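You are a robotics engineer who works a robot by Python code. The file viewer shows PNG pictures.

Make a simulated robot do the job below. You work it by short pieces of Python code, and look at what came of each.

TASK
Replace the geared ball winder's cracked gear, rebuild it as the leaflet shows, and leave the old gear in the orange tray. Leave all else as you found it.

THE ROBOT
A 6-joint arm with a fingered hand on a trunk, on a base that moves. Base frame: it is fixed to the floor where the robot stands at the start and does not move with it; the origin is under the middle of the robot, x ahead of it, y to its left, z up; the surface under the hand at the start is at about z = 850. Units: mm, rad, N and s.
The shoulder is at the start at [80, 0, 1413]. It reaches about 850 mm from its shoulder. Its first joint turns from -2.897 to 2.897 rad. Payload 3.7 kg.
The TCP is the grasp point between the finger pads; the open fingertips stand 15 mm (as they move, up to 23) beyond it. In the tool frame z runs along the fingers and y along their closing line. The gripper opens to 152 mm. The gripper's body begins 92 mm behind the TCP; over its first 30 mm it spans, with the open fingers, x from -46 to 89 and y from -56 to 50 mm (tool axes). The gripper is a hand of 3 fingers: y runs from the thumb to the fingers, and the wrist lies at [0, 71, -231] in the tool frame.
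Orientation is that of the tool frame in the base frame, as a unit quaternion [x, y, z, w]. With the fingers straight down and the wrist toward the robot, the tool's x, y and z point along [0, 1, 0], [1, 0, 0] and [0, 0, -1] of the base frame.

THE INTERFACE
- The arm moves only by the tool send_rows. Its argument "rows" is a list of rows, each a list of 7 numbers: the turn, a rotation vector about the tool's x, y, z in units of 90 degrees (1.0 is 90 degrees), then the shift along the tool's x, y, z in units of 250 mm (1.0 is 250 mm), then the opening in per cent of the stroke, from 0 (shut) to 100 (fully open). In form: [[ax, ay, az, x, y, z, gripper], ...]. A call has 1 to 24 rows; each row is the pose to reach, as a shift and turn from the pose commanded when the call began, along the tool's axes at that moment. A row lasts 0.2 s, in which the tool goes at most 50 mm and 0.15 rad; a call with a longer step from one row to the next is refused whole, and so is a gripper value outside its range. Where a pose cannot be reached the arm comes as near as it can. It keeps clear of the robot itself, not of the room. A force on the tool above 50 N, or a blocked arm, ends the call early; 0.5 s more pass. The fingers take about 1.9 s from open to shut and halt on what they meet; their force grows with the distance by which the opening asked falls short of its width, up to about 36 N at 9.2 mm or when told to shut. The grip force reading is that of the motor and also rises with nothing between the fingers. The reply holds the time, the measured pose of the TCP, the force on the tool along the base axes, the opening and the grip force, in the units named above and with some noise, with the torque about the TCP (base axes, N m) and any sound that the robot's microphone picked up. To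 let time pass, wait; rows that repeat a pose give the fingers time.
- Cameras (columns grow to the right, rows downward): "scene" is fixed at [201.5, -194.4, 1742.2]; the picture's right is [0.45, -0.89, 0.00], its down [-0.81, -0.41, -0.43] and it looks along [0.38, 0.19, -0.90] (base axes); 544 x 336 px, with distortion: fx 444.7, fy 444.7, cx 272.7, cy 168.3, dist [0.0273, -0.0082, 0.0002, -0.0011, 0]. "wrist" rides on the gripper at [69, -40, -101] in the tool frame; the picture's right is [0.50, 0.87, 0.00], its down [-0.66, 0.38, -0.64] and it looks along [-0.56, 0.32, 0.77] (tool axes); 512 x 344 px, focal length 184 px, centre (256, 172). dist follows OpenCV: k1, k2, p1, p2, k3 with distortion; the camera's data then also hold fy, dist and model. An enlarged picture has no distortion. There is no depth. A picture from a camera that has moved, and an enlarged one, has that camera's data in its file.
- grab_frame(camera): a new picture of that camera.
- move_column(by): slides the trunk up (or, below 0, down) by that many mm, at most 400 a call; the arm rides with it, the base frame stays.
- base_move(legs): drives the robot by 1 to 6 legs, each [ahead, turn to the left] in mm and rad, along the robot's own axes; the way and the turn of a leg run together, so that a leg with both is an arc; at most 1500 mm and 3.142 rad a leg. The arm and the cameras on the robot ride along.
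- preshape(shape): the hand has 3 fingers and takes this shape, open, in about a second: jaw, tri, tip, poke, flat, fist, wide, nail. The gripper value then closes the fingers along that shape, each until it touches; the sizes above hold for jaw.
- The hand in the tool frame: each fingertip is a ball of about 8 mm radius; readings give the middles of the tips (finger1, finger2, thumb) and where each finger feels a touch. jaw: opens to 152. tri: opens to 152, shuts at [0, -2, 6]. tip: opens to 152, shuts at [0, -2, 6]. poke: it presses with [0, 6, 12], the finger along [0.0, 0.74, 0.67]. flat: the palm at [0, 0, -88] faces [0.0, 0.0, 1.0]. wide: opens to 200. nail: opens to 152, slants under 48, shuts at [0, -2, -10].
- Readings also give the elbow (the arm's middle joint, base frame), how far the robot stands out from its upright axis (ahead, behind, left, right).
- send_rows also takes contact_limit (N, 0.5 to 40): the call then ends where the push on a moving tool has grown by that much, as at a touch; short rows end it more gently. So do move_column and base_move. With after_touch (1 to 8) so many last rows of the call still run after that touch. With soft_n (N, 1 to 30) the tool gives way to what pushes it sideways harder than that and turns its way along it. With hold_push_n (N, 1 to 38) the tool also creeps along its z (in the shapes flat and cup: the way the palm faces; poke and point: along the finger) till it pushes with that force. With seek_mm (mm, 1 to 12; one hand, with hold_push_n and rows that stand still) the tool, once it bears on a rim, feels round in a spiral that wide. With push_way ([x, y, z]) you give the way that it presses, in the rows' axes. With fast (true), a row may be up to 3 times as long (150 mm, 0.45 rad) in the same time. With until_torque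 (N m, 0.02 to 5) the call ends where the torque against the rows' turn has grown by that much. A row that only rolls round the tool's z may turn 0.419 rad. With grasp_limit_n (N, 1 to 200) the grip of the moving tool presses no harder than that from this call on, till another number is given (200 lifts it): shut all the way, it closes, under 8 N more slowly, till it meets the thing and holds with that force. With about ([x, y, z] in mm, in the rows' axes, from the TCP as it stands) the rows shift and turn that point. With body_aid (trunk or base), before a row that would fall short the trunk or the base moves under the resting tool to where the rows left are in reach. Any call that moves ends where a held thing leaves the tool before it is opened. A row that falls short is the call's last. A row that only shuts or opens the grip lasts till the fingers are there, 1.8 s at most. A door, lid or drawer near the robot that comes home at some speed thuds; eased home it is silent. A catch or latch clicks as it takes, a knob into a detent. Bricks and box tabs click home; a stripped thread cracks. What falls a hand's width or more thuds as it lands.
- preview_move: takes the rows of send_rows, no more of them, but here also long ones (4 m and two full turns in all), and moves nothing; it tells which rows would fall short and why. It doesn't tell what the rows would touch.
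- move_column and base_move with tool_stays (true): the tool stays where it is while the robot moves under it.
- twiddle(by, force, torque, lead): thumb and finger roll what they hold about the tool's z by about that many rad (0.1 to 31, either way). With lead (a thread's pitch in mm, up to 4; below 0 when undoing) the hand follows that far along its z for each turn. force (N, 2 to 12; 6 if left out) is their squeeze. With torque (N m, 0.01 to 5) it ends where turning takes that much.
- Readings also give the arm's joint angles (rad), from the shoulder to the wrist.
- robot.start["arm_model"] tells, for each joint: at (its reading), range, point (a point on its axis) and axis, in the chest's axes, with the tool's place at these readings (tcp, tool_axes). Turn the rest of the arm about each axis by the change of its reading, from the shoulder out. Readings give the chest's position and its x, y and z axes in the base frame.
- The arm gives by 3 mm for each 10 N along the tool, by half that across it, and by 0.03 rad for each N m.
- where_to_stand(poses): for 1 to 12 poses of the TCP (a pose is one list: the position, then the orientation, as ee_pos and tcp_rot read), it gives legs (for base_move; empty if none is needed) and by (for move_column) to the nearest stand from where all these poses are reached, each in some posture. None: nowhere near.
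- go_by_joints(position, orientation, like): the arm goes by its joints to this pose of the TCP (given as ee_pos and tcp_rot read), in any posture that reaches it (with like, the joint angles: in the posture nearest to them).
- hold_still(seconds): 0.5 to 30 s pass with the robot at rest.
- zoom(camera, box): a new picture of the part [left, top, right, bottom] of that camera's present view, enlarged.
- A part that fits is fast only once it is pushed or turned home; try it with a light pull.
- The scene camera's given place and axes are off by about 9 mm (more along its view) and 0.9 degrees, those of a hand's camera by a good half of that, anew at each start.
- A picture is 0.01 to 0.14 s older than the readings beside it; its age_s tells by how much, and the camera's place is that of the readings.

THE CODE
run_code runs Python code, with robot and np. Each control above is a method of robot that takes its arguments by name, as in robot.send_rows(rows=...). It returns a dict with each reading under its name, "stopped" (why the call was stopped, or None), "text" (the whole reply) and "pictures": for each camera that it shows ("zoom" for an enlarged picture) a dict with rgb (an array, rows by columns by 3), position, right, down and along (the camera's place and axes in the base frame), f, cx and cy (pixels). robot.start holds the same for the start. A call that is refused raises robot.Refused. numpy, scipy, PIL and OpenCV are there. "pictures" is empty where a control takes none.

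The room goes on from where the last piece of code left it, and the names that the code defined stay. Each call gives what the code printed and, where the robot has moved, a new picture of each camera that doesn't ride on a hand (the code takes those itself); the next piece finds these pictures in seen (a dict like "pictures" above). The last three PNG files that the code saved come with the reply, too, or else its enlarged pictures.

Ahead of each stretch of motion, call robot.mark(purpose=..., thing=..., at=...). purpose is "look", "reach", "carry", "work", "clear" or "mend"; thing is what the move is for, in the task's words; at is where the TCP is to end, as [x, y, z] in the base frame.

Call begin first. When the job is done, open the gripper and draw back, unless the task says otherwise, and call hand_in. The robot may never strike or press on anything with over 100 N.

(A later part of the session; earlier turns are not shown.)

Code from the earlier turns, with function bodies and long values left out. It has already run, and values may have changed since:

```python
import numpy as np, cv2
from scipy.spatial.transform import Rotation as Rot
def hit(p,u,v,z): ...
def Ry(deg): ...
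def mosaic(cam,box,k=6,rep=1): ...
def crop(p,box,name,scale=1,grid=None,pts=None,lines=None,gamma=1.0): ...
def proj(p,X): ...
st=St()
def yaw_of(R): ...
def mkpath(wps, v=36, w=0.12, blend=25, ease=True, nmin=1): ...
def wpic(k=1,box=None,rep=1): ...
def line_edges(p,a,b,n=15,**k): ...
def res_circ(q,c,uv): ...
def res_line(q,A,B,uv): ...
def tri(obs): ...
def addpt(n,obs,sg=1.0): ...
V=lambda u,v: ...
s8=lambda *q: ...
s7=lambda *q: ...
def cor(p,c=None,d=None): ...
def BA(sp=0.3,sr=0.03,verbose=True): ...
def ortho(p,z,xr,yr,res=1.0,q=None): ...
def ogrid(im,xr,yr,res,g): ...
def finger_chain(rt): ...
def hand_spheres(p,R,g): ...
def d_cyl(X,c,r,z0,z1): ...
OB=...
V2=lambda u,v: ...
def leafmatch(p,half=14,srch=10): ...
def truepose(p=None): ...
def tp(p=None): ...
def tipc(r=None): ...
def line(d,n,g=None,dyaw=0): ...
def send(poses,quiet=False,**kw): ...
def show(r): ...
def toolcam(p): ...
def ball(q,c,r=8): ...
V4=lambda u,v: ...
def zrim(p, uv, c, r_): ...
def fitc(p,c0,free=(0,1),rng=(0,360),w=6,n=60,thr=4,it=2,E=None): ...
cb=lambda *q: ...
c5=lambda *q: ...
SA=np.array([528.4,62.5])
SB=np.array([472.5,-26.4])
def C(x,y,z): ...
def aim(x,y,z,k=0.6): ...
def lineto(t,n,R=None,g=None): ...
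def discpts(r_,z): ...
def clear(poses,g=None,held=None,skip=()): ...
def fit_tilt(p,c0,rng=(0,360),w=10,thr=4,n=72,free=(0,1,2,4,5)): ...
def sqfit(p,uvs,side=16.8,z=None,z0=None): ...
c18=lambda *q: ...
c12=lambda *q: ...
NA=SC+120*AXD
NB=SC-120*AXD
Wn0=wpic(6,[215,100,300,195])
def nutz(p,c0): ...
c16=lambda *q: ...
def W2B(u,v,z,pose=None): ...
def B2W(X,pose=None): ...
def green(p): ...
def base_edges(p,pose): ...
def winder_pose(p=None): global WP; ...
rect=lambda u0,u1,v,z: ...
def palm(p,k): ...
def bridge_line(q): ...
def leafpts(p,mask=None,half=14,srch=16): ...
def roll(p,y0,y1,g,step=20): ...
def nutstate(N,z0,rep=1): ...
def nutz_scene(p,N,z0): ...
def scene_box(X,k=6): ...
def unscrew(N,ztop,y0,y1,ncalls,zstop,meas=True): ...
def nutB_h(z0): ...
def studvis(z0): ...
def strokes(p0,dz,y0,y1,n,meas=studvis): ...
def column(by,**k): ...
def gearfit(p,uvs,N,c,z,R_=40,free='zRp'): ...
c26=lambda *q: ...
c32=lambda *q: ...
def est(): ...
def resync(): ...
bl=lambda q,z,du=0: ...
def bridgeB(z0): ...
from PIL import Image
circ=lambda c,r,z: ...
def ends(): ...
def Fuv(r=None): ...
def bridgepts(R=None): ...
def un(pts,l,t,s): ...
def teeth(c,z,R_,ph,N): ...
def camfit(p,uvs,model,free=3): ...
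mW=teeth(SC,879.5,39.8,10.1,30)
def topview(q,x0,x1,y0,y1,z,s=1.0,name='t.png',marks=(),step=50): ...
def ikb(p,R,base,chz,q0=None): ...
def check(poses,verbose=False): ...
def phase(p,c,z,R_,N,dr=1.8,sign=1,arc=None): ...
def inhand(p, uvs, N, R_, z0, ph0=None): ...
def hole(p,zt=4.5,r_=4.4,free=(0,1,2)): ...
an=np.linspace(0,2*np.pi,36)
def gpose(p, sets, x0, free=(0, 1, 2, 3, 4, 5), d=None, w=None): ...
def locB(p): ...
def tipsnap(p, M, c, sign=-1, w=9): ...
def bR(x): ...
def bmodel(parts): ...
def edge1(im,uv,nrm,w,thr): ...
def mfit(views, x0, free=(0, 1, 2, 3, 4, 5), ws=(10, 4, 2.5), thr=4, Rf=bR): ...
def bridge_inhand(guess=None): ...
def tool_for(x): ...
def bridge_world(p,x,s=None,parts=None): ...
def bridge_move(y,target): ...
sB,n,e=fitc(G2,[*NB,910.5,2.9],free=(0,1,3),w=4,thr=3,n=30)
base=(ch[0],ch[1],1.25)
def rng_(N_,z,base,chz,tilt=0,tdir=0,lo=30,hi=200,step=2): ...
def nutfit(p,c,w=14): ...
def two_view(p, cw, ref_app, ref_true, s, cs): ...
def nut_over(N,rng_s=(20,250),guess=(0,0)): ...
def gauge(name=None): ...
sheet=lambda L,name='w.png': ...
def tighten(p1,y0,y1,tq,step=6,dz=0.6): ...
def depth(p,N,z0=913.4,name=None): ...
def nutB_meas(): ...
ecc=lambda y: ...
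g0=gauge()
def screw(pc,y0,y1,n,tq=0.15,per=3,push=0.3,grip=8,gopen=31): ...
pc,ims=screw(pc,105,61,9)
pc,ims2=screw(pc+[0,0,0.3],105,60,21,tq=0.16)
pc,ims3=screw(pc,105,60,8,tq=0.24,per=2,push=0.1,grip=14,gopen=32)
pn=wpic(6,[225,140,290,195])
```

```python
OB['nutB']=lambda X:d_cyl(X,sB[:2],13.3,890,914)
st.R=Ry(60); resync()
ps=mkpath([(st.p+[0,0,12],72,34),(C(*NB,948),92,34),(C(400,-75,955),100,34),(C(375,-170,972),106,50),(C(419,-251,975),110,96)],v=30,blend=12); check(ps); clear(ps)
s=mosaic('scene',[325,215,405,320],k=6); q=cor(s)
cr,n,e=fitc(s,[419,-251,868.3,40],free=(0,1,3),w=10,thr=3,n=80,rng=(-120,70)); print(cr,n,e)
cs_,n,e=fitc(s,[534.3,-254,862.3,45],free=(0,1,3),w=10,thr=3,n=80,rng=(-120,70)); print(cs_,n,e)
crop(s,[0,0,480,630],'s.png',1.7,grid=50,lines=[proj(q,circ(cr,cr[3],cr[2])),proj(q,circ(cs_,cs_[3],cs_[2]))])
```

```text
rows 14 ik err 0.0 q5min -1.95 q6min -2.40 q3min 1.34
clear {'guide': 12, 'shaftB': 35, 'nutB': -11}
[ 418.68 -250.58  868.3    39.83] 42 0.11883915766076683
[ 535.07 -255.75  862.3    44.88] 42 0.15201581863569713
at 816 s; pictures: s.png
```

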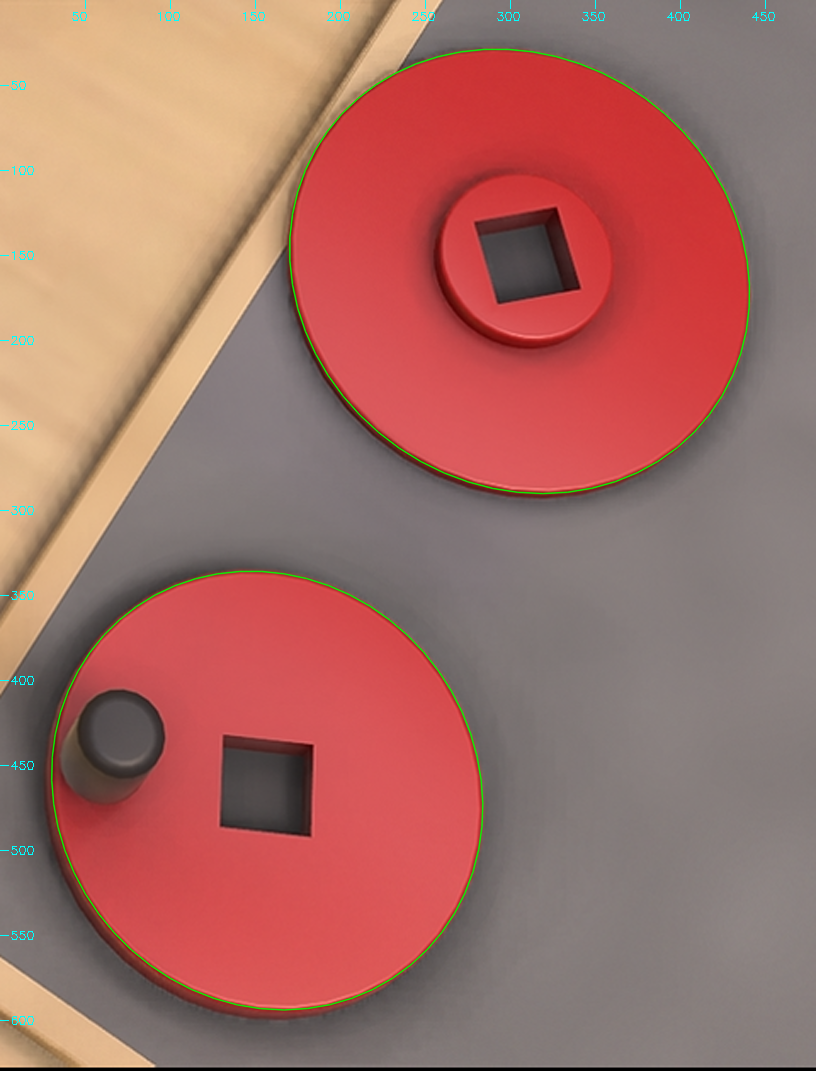

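```python
xc,e=sqfit(s,un([(223,735),(314,745),(311,837),(219,827)],0,0,1.7),z=868.3); print('crank hole',xc,e)
xs,e=sqfit(s,un([(474,222),(557,207),(581,289),(498,304)],0,0,1.7),z=868.0); print('spool hole',xs,e)
robot.mark(purpose='clear',thing='second brass nut',at=[400,-75,955])
r=send([(st.p,st.R,34)],quiet=True)
robot.mark(purpose='reach',thing='crank disc',at=[*cr[:2],873.5])
BIAS=np.array([0.5,1.0,-1.0])
ps=mkpath([(st.p+[0,0,12],72,34),(C(*NB,948),92,34),(C(400,-75,955),100,34),(C(375,-170,968),106,50),(C(*cr[:2],968),110,96)],v=30,blend=12); clear(ps)
r=send(ps,quiet=True); r=column(-66); tp()
p=wpic(3,[170,60,342,230]); q=cor(p); P_,R_=truepose(p)
crop(p,[0,0,516,510],'w.png',2,grid=50,lines=[proj(q,circ(cr,39.9,868.3))])
G5=mosaic('scene',[185,125,315,275],k=6); crop(G5,[240,200,360,320],'a.png',4,gamma=0.6); crop(G5,[390,450,510,570],'b.png',4,gamma=0.8)
Image.fromarray(np.hstack([np.array(Image.open('a.png')),np.array(Image.open('b.png'))])).save('s.png')
```

```text
crank hole [ 418.66 -250.65   16.86   21.  ] 0.2048747299571687
spool hole [ 535.73 -256.07   16.77   37.74] 0.097684280667238
clear {'guide': 12, 'shaftB': 36, 'nutB': 1}
t 822.8 pos [418.5, -248.5, 901.1] yaw 110.1 F [0.9, -0.1, 0.2] T [0.0, 0.01, 0.01] w 96.6 gf 0.1 tips [[49.2, 28.1, 6.0], [-48.8, 28.1, 6.3], [-0.1, -55.7, 6.0]] q [1.702, -0.487, -1.388, -2.382] chz 1408.8
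true [ 418.48 -248.95  900.48] yaw 110.06 z-axis [0.01 0.06] true-cmd [ 0.3   2.63 -2.52] true-ee [-0.02 -0.45 -0.62]
at 823 s; pictures: scene, a.png, b.png, s.png
```

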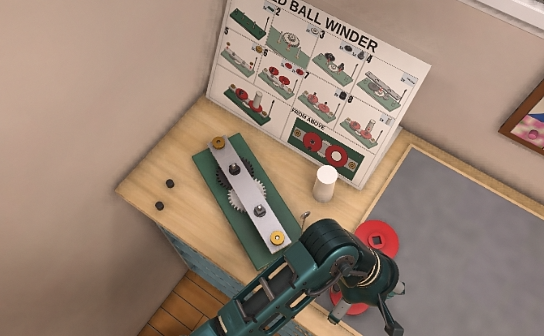

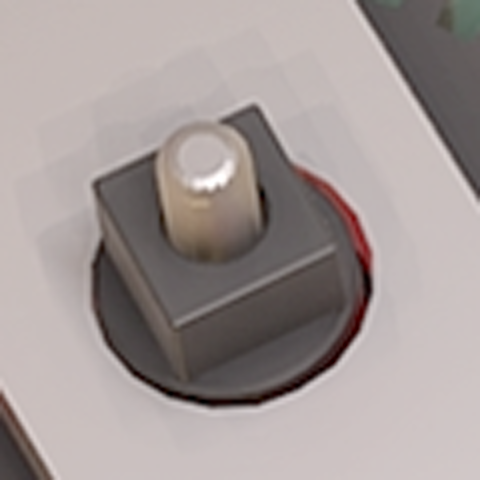

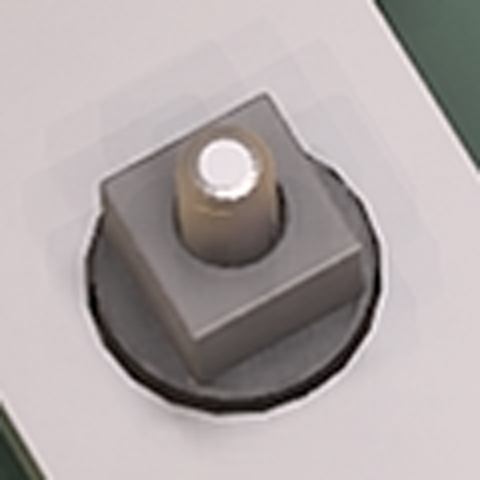

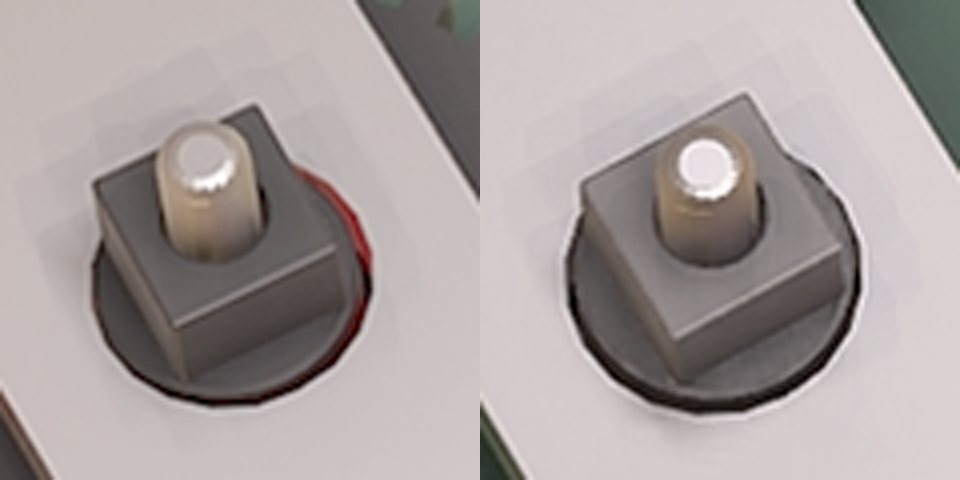

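```python
qA,e=sqfit(G5,un([(93,183),(257,102),(337,245),(175,328)],240,200,4),z=911.7); print('sqA',qA,e)
qB,e=sqfit(G5,un([(101,185),(267,92),(363,246),(195,340)],390,450,4),z=911.7); print('sqB',qB,e)
def sqmodel(side,z=0,n=7,sides=(0,1,2,3),m=0.8):
    P=[];T=[]
    for k in sides:
        c,s_=np.cos(k*np.pi/2),np.sin(k*np.pi/2); t=np.linspace(-1,1,n)*side/2*m
        P.append(np.c_[c*side/2-s_*t,s_*side/2+c*t,0*t+z]); T.append(np.tile([-s_,c,0.],(n,1)))
    return np.concatenate(P),np.concatenate(T)
def arcmodel(R_,a0,a1,z=0,n=20):
    A=np.radians(np.linspace(a0,a1,n)); return np.c_[R_*np.cos(A),R_*np.sin(A),0*A+z],np.c_[-np.sin(A),np.cos(A),0*A]
cat=lambda *L:(np.concatenate([l[0] for l in L]),np.concatenate([l[1] for l in L]))
# disc frame: x along the square's normal (21 deg on the mat)
Mc=cat(sqmodel(16.85),arcmodel(39.9,-60,10),arcmodel(39.9,120,150),arcmodel(39.9,50,65,n=6))
x,n,e=mfit([(p,*Mc,None)],[*cr[:3],21,0,0],free=(0,1,2,3),ws=(10,5,2.5)); print(x,n,e,'disc-TCP',x[:3]-P_)
crop(p,[0,0,516,510],'w.png',2,grid=50,pts=proj(cor(p),Mc[0]@bR(x).T+x[:3]))
```

```text
sqA [528.4   62.06  15.53  56.45] 0.4424523433633567
sqB [472.64 -27.    15.61  58.13] 0.29638931702174887
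[ 417.58 -250.7   868.45   20.92    0.      0.  ] 73 0.23 disc-TCP [ -0.9   -1.75 -32.03]
at 823 s; pictures: w.png
```

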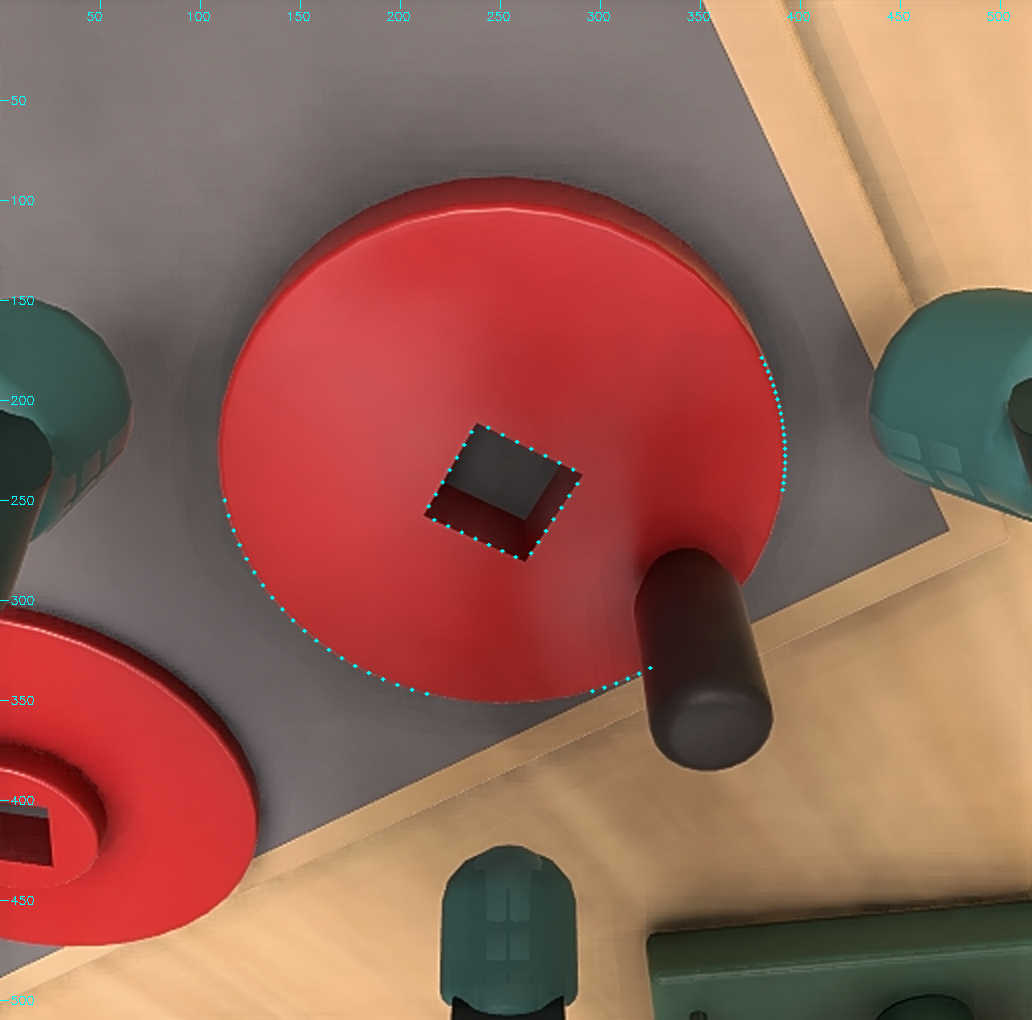

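```python
t=st.p+(x[:3]-P_)*[0.8,0.8,1]+[0,0,5.0]
r=send([(t+[0,0,z],st.R,92) for z in (18,10)],quiet=True)
r=send([(t+[0,0,z],st.R,90) for z in (6,3.5,2,1,0,-1,-2,-3)],contact_limit=1.5); tp(); Fuv()
p=wpic(3,[170,90,342,250]); P_,R_=truepose(p)
x,n,e=mfit([(p,*Mc,None)],[*cr[:3],21,0,0],free=(0,1,2,3),ws=(10,5,2.5)); print(x,n,e,'disc-TCP',x[:3]-P_)
crop(p,[0,0,516,480],'w.png',2,grid=50,pts=proj(cor(p),Mc[0]@bR(x).T+x[:3]))
```

```text
t 825.6 pos [417.9, -250.3, 873.9] yaw 110.1 F [-0.5, -0.1, 1.0] T [0.05, 0.01, 0.04] w 90.3 gf 0.1 tips [[46.1, 26.9, 6.2], [-45.3, 26.1, 5.7], [0.0, -52.8, 5.5]] q [1.618, -0.494, -1.299, -2.339] chz 1408.8
   | stopped in row 7: the force on the tool changed by as much as was asked; the commanded pose now lies on the row's line, as far along as the tool got
true [ 417.1  -249.83  873.55] yaw 110.09 z-axis [0.1  0.06] true-cmd [-0.36  3.15 -0.37] true-ee [-0.8   0.47 -0.35]
Fuvz [-0.35  0.37  1.  ] Tuvz [ 0.04 -0.04  0.04]
[ 418.19 -251.    869.31   21.15    0.      0.  ] 73 0.22 disc-TCP [ 1.1  -1.17 -4.24]
at 826 s; pictures: scene, w.png
```

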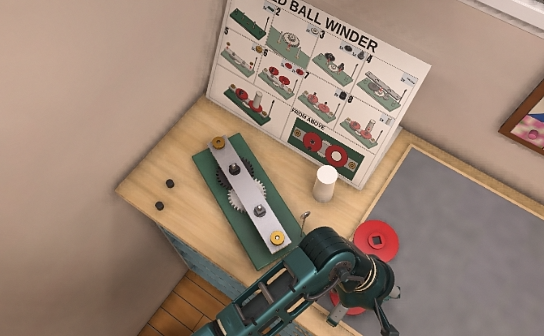

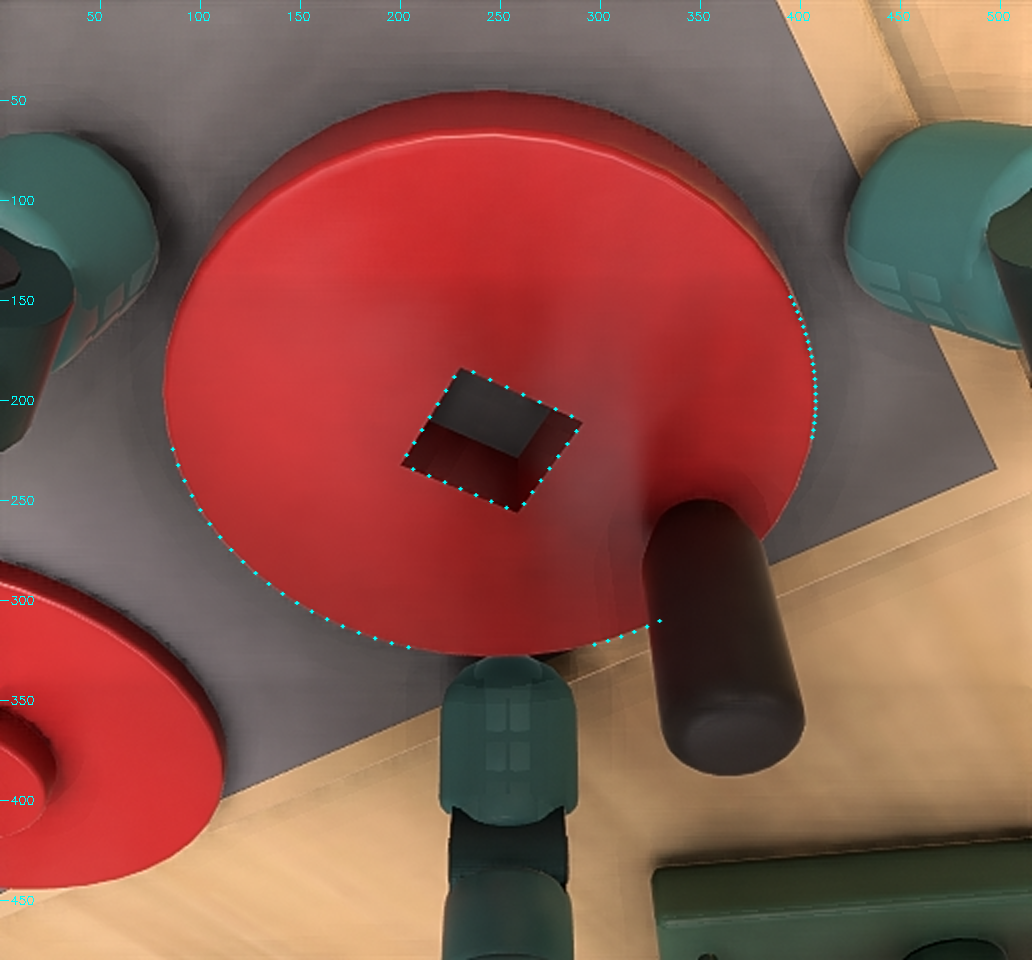

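```python
p1=st.p+[0.6,-0.6,0.1]
r=send([(p1,st.R,90),(p1,st.R,0),(p1,st.R,0),(p1,st.R,0),(p1,st.R,0)],grasp_limit_n=8)
def disc_inhand(M,x0,box=[170,90,342,250],name='w.png',ws=(10,5,2.5)):
    p=wpic(3,box); P_,R_=truepose(p)
    x,n,e=mfit([(p,*M,None)],x0,ws=ws); print('disc',x,n,e,'disc-TCP',x[:3]-P_)
    crop(p,[0,0,516,480],name,2,grid=50,pts=proj(cor(p),M[0]@bR(x).T+x[:3])); return p,x,P_,R_
Mc=cat(sqmodel(16.85),arcmodel(39.9,-65,10),arcmodel(39.9,110,130,n=8),arcmodel(39.9,45,60,n=6),arcmodel(39.2,180,240,0.1,n=12))
p,x,P_,R_=disc_inhand(Mc,x)
```

```text
t 827.4 pos [416.8, -251.8, 873.9] yaw 110.1 F [0.2, 1.1, 0.2] T [0.0, 0.0, -0.01] w 74.5 gf 7.9 tips [[39.2, 23.3, 5.7], [-40.8, 23.3, 5.3], [0.0, -45.2, 6.1]] q [1.613, -0.494, -1.295, -2.339] chz 1408.8
   | mean force: [-0.32, 0.33, -0.28]
   | touch: [[34.1, 20.0, 6.3], [-35.2, 20.7, 6.4], [-0.6, -38.9, 6.3]]
disc [ 418.43 -249.5   869.69   21.19   -0.37   -0.  ] 74 0.33 disc-TCP [-0.2   0.92 -3.56]
at 827 s; pictures: scene, w.png
```

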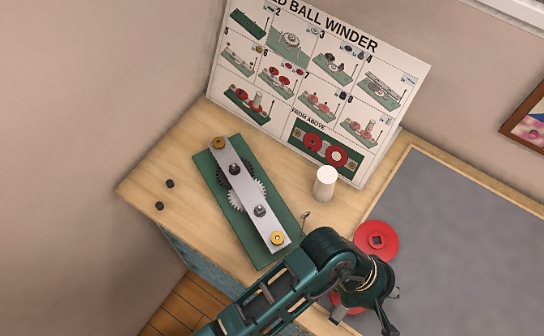

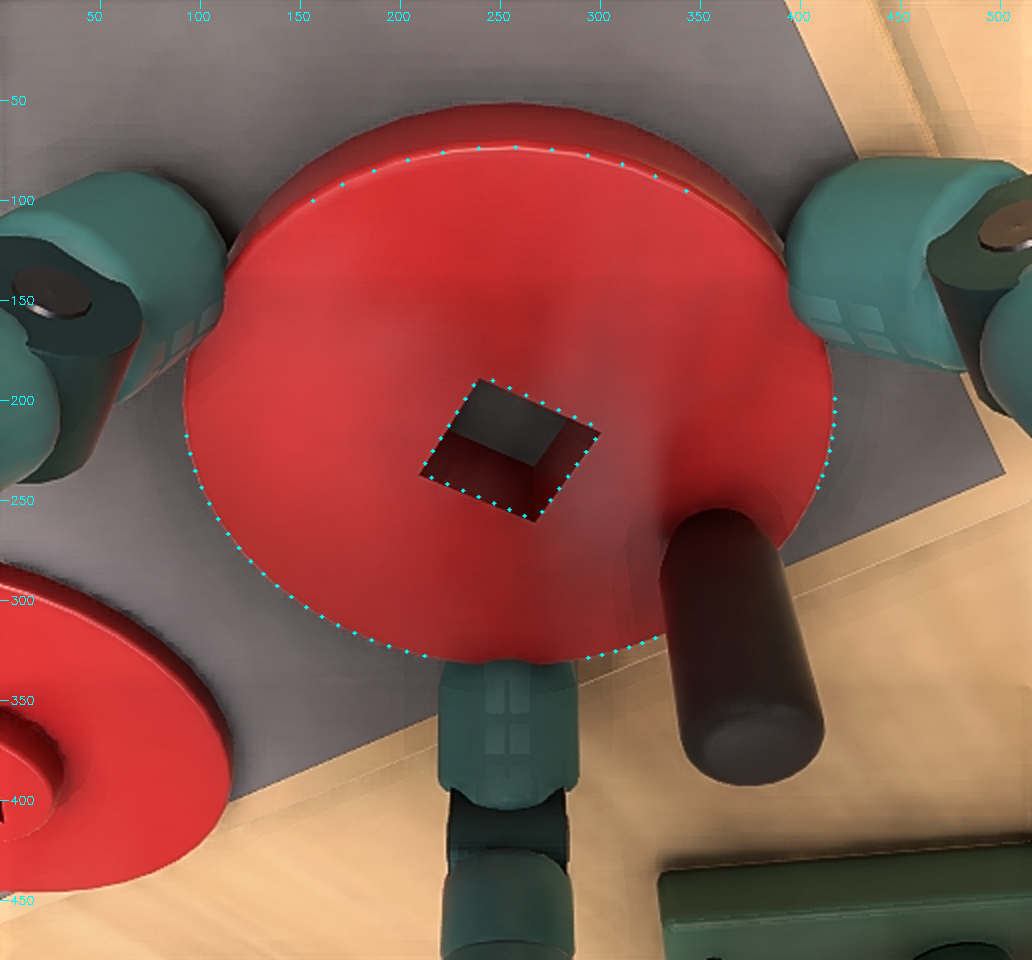

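```python
robot.mark(purpose='carry',thing='crank disc',at=[*SA,915.5])
HD=[R_.T@bR(x),R_.T@(x[:3]-P_)]
OB.pop('crankh'); BIAS=np.array([0.8,1.0,-0.8])
Rt=Ry(145.5); tA=np.array(qA[:2])-(Rt@HD[1])[:2]
ps=mkpath([(st.p+[0,0,25],None,0),(C(425,-235,1038),118,0),(C(490,-40,1038),138,0),(C(*tA,985),145.5,0),(C(*tA,944),145.5,0)],v=36,blend=24); check(ps)
held=np.r_[np.c_[40*np.cos(an),40*np.sin(an),np.full(36,15.)],[[0,0,15]]]; clear(ps,g=75,held=held)
r=send(ps); tp()
Rg=truepose()[1]@HD[0]; x0=[*(truepose()[0]+truepose()[1]@HD[1]),*Rot.from_matrix(Rg).as_euler('ZYX',degrees=True)]
p,x,P_,R_=disc_inhand(Mc,x0)
pw=wpic(4,[170,0,345,120]); q=cor(pw); crop(pw,[0,0,700,480],'w2.png',1.4,lines=[proj(q,circ(SB,2.4,920.8))],pts=proj(q,mW))
s=scene_box(np.r_[SA,925],5); q=cor(s); crop(s,[0,0,544,336],'s.png',2,pts=proj(q,Mc[0]@bR(x).T+x[:3]))
```

```text
rows 17 ik err 0.0 q5min -1.83 q6min -2.68 q3min 1.53
clear {'guide': 21, 'spool': 30, 'shaftA': 7, 'studA': 30, 'nutA': 21}
t 831.3 pos [528.8, 65.7, 947.9] yaw 145.4 F [0.5, 0.3, -0.9] T [-0.01, 0.01, 0.0] w 74.5 gf 7.9 tips [[39.2, 23.3, 5.7], [-40.8, 23.3, 5.3], [0.0, -45.2, 6.1]] q [1.541, -0.543, -1.506, -2.297] chz 1408.8
   | touch: [[34.3, 19.6, 6.4], [-34.2, 21.9, 6.4], [-0.6, -38.7, 5.6]]
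true [528.57  65.54 946.82] yaw 145.50 z-axis [-0.01  0.16] true-cmd [0.27 5.1  2.02] true-ee [-0.23 -0.16 -1.08]
disc [528.07  66.14 943.08  56.87  -0.57   0.17] 73 0.33 disc-TCP [-0.5   0.61 -3.75]
at 831 s; pictures: scene, w.png, w2.png, s.png
```

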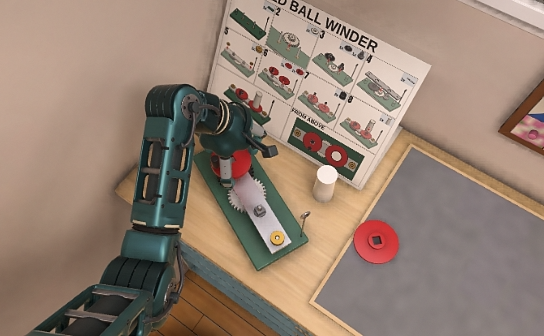

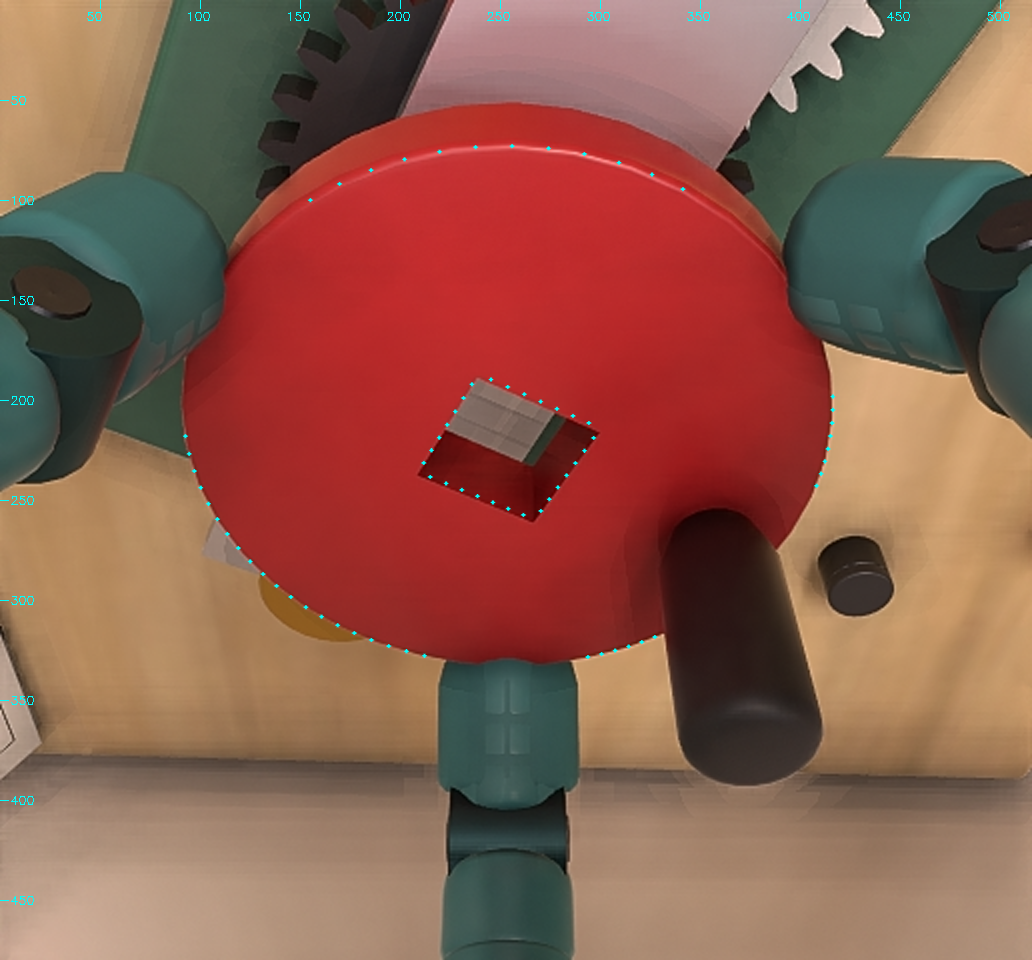

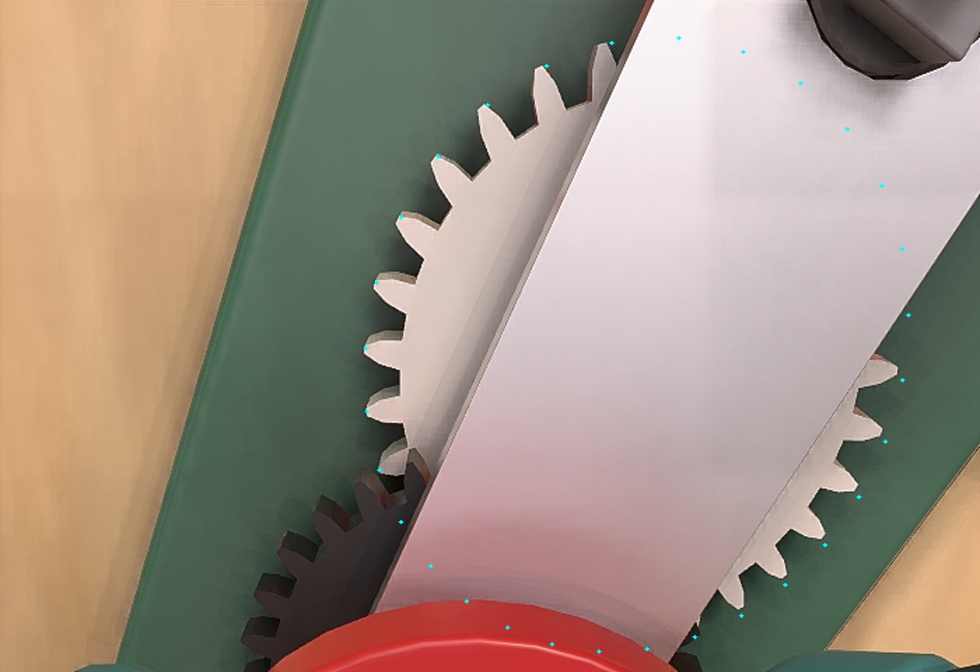

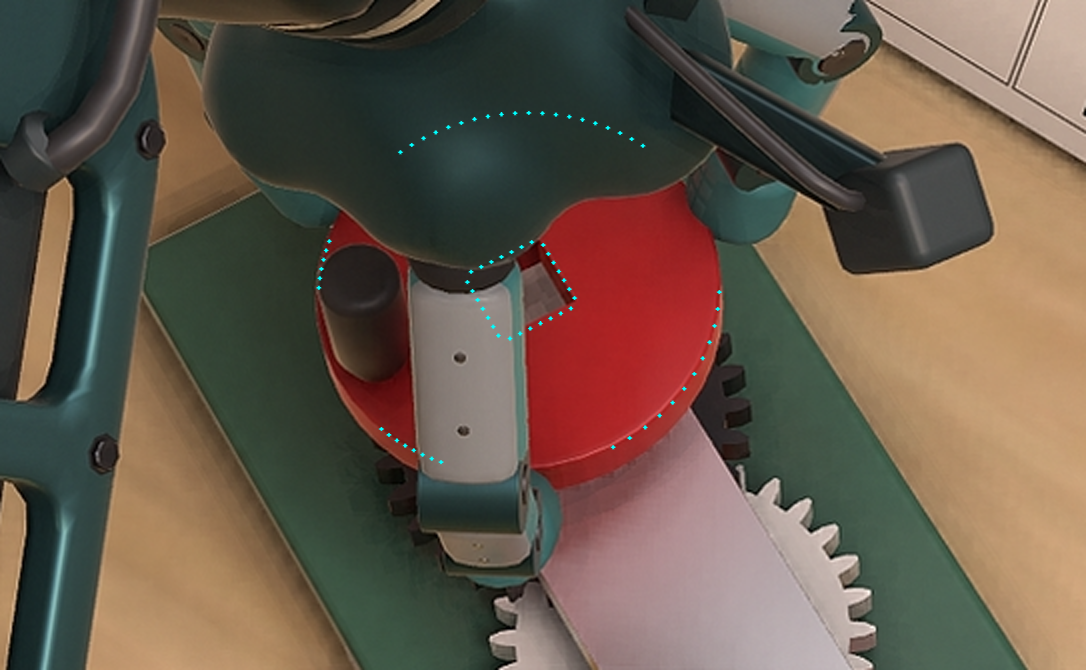

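```python
t=st.p+[0.2,-3.4,-18.0]
r=send([(t+[0,0,13],st.R,0),(t+[0,0,7],st.R,0),(t+[0,0,2],st.R,0),(t,st.R,0),(t,st.R,0)]); Fuv()
def hand_guess(H):
    P_,R_=truepose(); return [*(P_+R_@H[1]),*Rot.from_matrix(R_@H[0]).as_euler('ZYX',degrees=True)]
p,x,P_,R_=disc_inhand(Mc,hand_guess(HD))
s=scene_box(np.r_[SA,925],6); q=cor(s)
Ms=cat(sqmodel(16.85,sides=(3,)),(sqmodel(16.85,sides=(2,))[0][-3:],sqmodel(16.85,sides=(2,))[1][-3:]),arcmodel(39.9,250,290,n=10),arcmodel(39.9,55,75,n=8))
xs,n,e=mfit([(s,*Ms,None)],x,free=(0,1),ws=(6,3,2)); print('scene',xs,n,e)
crop(s,[0,0,544,336],'s.png',2,pts=proj(q,Ms[0]@bR(xs).T+xs[:3]))
pz=wpic(6,[225,135,290,190]); q=cor(pz); crop(pz,[0,0,390,330],'w.png',2.5,gamma=0.7,grid=50,lines=[proj(q,circ(SA,2.4,920.8))],pts=proj(q,Mc[0]@bR(x).T+x[:3]))
```

```text
t 832.8 pos [527.7, 61.2, 929.2] yaw 145.4 F [-1.0, 0.5, -1.0] T [0.01, -0.02, 0.0] w 74.5 gf 8.5 tips [[39.2, 23.3, 5.7], [-40.8, 23.3, 5.3], [0.0, -45.2, 6.1]] q [1.494, -0.541, -1.447, -2.271] chz 1408.8
   | touch: [[34.3, 20.3, 5.8], [-35.3, 20.6, 5.8], [-1.8, -39.1, 6.5]]
Fuvz [-0.11  1.11 -1.  ] Tuvz [-0.01 -0.02  0.  ]
disc [528.26  61.59 924.23  55.8   -0.99   0.02] 71 0.31 disc-TCP [-0.49  0.63 -3.69]
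scene [528.46  62.96 924.23  55.8   -0.99   0.02] 21 0.22
at 833 s; pictures: scene, s.png, w.png
```

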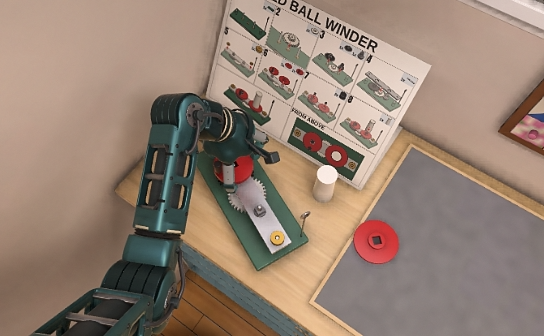

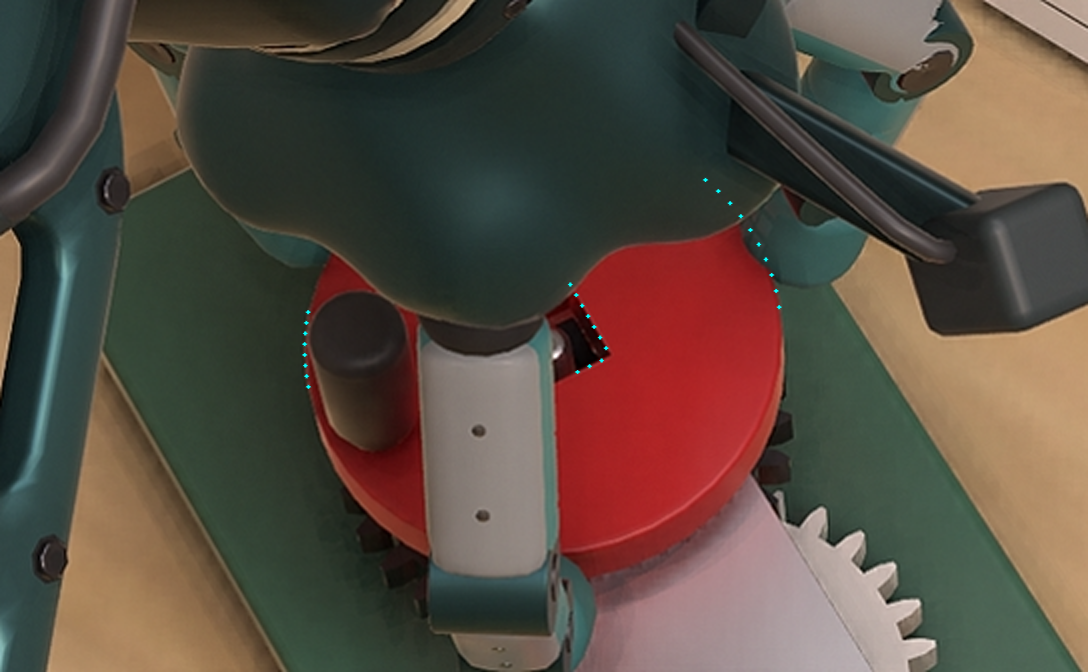

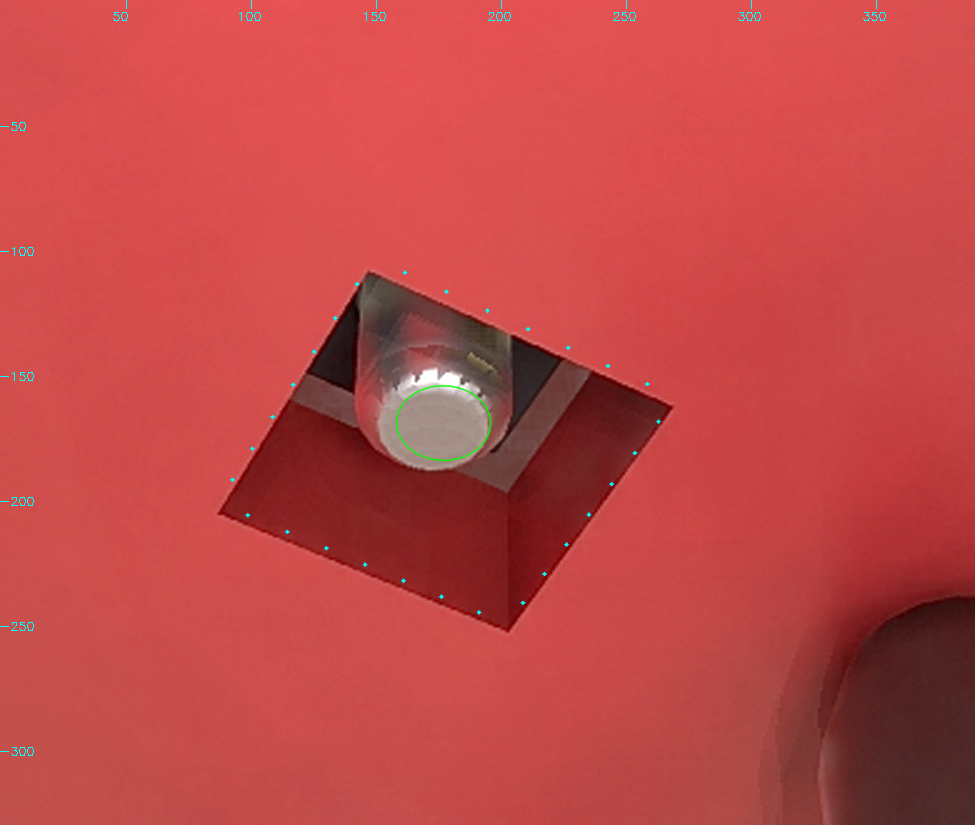

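```python
xh,e=sqfit(pz,un([(369,272),(673,407),(509,632),(218,513)],0,0,2.5),side=16.85,z0=924); print('hole',xh,e)
uv_sh=un([(433,428)],0,0,2.5)[0]; uv_c=un([(494,455)],0,0,2.5)[0]
cA=np.array(qA[:2])+15.55/2**.5*np.array([np.cos(np.radians(qA[3]+45)),np.sin(np.radians(qA[3]+45))])
for dz in (-1,0,1,2):
    q=cor(pz,d=np.r_[0,0,dz,0,0,0]); o1=np.array(xh[:2])-hit(q,*uv_sh,920.8)[:2]; o2=np.array(xh[:2])-(hit(q,*uv_c,911.7)[:2]-cA+qA[:2])
    xs_,n,e=mfit([(s,*Ms,None)],[*xs[:2],xh[2]+dz,xh[3],0,0],free=(0,1),ws=(4,2)); print(xh[2]+dz,'vs shaft',o1,'vs corner',o2,'scene',xs_[:2]-qA[:2])
```

```text
hole [528.37  62.17 924.36  56.61] 0.3494305464895149
923.3594125065663 vs shaft [-0.48  0.16] vs corner [-0.28  1.77] scene [0.33 1.15]
924.3594125065663 vs shaft [-0.57 -0.61] vs corner [-0.34  0.98] scene [-0.03  0.85]
925.3594125065663 vs shaft [-0.66 -1.38] vs corner [-0.4   0.19] scene [-0.47  0.52]
926.3594125065663 vs shaft [-0.75 -2.15] vs corner [-0.47 -0.6 ] scene [-0.78  0.22]
at 833 s; pictures: none, as the robot has not moved
```

```python
t=st.p+[0.25,-0.2,0]
r=send([(t+[0,0,-z],st.R,0) for z in np.r_[1,2,3,4,5,6.5,8,9.5,11,12,13,14,15,16]],contact_limit=3); tp(); Fuv()
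p,x,P_,R_=disc_inhand(Mc,hand_guess(HD))
```

```text
t 836.2 pos [527.5, 60.2, 915.2] yaw 145.4 F [0.0, 0.3, 0.3] T [-0.03, -0.04, 0.0] w 74.5 gf 8.1 tips [[39.5, 22.7, 5.6], [-40.8, 23.3, 5.3], [0.0, -45.2, 6.1]] q [1.452, -0.546, -1.405, -2.246] chz 1408.8
   | touch: [[34.1, 20.3, 5.9], [-35.0, 20.4, 6.9], [-1.0, -38.9, 6.8]]
   | stopped in row 14: the force on the tool changed by as much as was asked; the commanded pose now lies on the row's line, as far along as the tool got
true [528.38  61.79 914.36] yaw 145.42 z-axis [0.05 0.25] true-cmd [-0.36  4.96 -0.84] true-ee [ 0.88  1.59 -0.84]
Fuvz [0.25 0.16 0.3 ] Tuvz [-0.05  0.    0.  ]
disc [527.9   62.41 910.96  56.34  -0.53   0.  ] 69 0.33 disc-TCP [-0.49  0.62 -3.39]
at 836 s; pictures: scene, w.png
```

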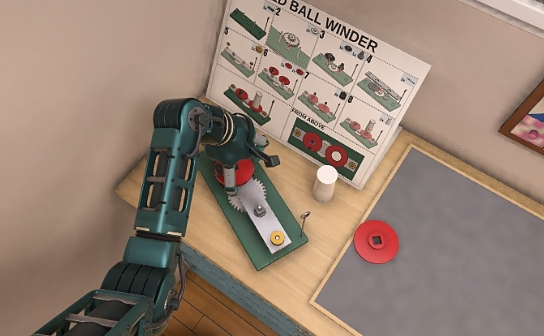

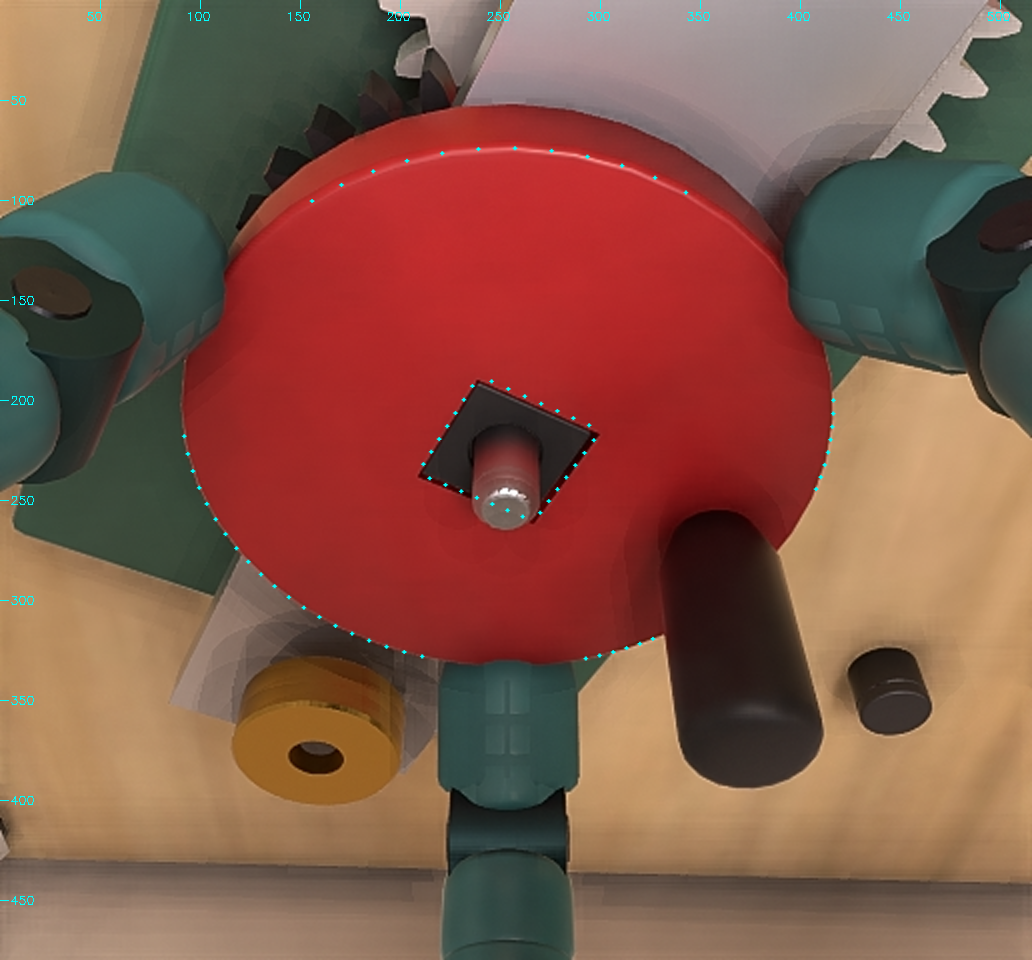

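```python
for r_ in st.log:
    if r_['shape']=='nail' or 165<r_['time']<200:
        print(r_['time'],r_['shape'],r_['ee_pos'],'yaw %.0f'%yaw_of(Rot.from_quat(r_['tcp_rot']).as_matrix()),'F',r_['wrist_force'],'w',r_['grip_width'],'gf',r_['gripper_force'],r_['fingertips'],r_.get('touch'),r_['stopped'])
for yw in range(100,165,5):
    c_=[]
    for z in (901,910,930,950):
        X,r_=hand_spheres(np.r_[SB,z],Ry(yw),50); c_.append(round((OB['guide'](X)-r_).min()))
    print(yw,c_,end=' | ')
print(rng_(SB,905,base,1409,lo=80,hi=170,step=5),rng_((535.4,-255.9),857,base,1409,lo=80,hi=170,step=5))
```

```text
72.1 nail [472.3, -28.5, 925.6] yaw 145 F [0.3, 1.0, 0.1] w 41.4 gf 0.0 [[24.0, 13.6, -10.2], [-23.9, 14.1, -10.6], [-0.2, -31.5, -9.2]] None None
74.0 nail [471.9, -27.8, 905.2] yaw 145 F [0.0, 0.6, 0.5] w 43.3 gf 0.1 [[26.7, 14.8, -10.0], [-26.1, 15.3, -10.3], [0.3, -29.6, -10.1]] None None
75.7 nail [472.2, -28.2, 902.6] yaw 145 F [-0.5, 0.5, 2.1] w 31.9 gf 5.1 [[19.7, 11.9, -10.7], [-20.0, 11.4, -11.2], [-0.1, -23.0, -10.8]] [[15.0, 7.5, -8.5], [-14.4, 9.6, -7.4], [0.2, -18.5, -8.7]] None
77.5 nail [472.9, -27.3, 930.6] yaw 145 F [-0.1, -0.3, 0.2] w 29.4 gf 4.1 [[19.4, 9.9, -9.8], [-18.8, 10.6, -10.2], [-0.1, -23.0, -10.8]] [[14.8, 7.0, -2.7], [-13.6, 7.4, -3.2], [0.2, -18.3, -3.4]] None
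81.1 nail [534.2, -254.4, 871.1] yaw 120 F [-0.8, 0.1, -0.5] w 27.8 gf 6.4 [[19.4, 9.9, -9.8], [-18.8, 10.6, -10.2], [-0.1, -22.8, -10.1]] [[15.0, 7.5, -1.7], [-15.3, 7.1, -1.7], [0.2, -18.3, -3.1]] None
82.6 nail [533.5, -255.3, 866.5] yaw 120 F [-0.2, -0.6, 1.0] w 28.3 gf 6.4 [[19.4, 9.9, -9.8], [-18.8, 10.6, -10.2], [-0.1, -22.8, -10.1]] [[14.4, 7.4, -3.5], [-15.4, 6.9, -2.8], [-0.2, -18.1, -3.4]] stopped in row 5: the force on the tool changed by as much as was asked; the commanded pose now lies on the row's line, as far along as the tool got
84.4 nail [533.6, -255.5, 913.4] yaw 120 F [-0.4, -0.9, 0.8] w 46.1 gf 0.0 [[26.0, 15.7, -10.4], [-26.1, 15.1, -9.9], [-0.3, -30.5, -9.6]] None None
100 [21, 21, 21, 20] | 105 [24, 24, 24, 23] | 110 [27, 27, 27, 27] | 115 [31, 32, 32, 32] | 120 [24, 29, 36, 36] | 125 [17, 23, 36, 41] | 130 [11, 17, 32, 46] | 135 [5, 11, 29, 47] | 140 [-1, 7, 26, 45] | 145 [-4, 5, 24, 44] | 150 [-5, 4, 23, 43] | 155 [-4, 4, 24, 44] | 160 [0, 7, 25, 45] | (80, 165) (80, 145)
at 836 s; pictures: none, as the robot has not moved
```

```python
robot.mark(purpose='clear',thing='crank disc',at=[*SA,1000])
r=send([(st.p,st.R,88)],quiet=True); resync()
hA_=np.array(SA)+30*np.array([np.cos(np.radians(146)),np.sin(np.radians(146))])
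OB['crank']=lambda X:np.minimum(d_cyl(X,hA_,8,900,942),d_cyl(X,SA,40,900,912))
SP=np.array([535.5,-255.9])
robot.mark(purpose='reach',thing='spool disc',at=[*SP,858])
ps=mkpath([(st.p+[0,0,55],None,88),(C(505,-20,1036),135,100),(C(520,-215,1036),108,120),(C(*SP,960),97.6,140)],v=38,blend=24); check(ps); clear(ps)
r=send(ps,quiet=True)
r=robot.preshape(shape='nail'); st.r=r; st.g=152; show(r)
ps=mkpath([(C(*SP,880),97.6,46)],v=14); ps=[(a_,b_,46) for a_,b_,c_ in ps]+[(ps[-1][0],ps[-1][1],46)]
r=send(ps); tp()
p=wpic(3,[170,60,342,230]); q=cor(p); P_,R_=truepose(p)
crop(p,[0,0,516,510],'w.png',2,grid=50,lines=[proj(q,circ(SP,44.9,862.3)),proj(q,circ(SP,16.8,868))])
G6=mosaic('scene',[185,125,315,275],k=6); Image.fromarray(G6['rgb']).save('s.png')
```

```text
rows 14 ik err 0.0 q5min -1.82 q6min -2.47 q3min 1.26
clear {'guide': 27, 'shaftB': 44, 'shaftA': 31, 'studA': 20, 'nutA': 11, 'crank': 3}
t 841.5 pos [534.7, -258.6, 960.9] yaw 97.7 F [0.3, 0.4, -0.3] T [-0.02, 0.0, 0.0] w 151.4 gf 0.0 tips [[72.7, 41.7, 6.3], [-73.2, 42.0, 5.5], [0.0, -84.6, 6.0]] q [1.258, -0.613, -1.522, -2.108] chz 1408.8
t 843.7 pos [536.5, -256.2, 881.1] yaw 97.7 F [-0.6, 0.9, -0.3] T [0.0, -0.02, 0.03] w 49.0 gf 2.9 tips [[26.0, 14.4, -9.6], [-25.8, 15.0, -10.2], [-0.1, -34.8, -4.0]] q [0.953, -0.644, -1.279, -1.925] chz 1408.8
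true [ 537.12 -255.91  880.02] yaw 97.75 z-axis [-0.07  0.23] true-cmd [ 2.42  0.99 -0.78] true-ee [ 0.62  0.29 -1.08]
at 844 s; pictures: scene, w.png, s.png
```

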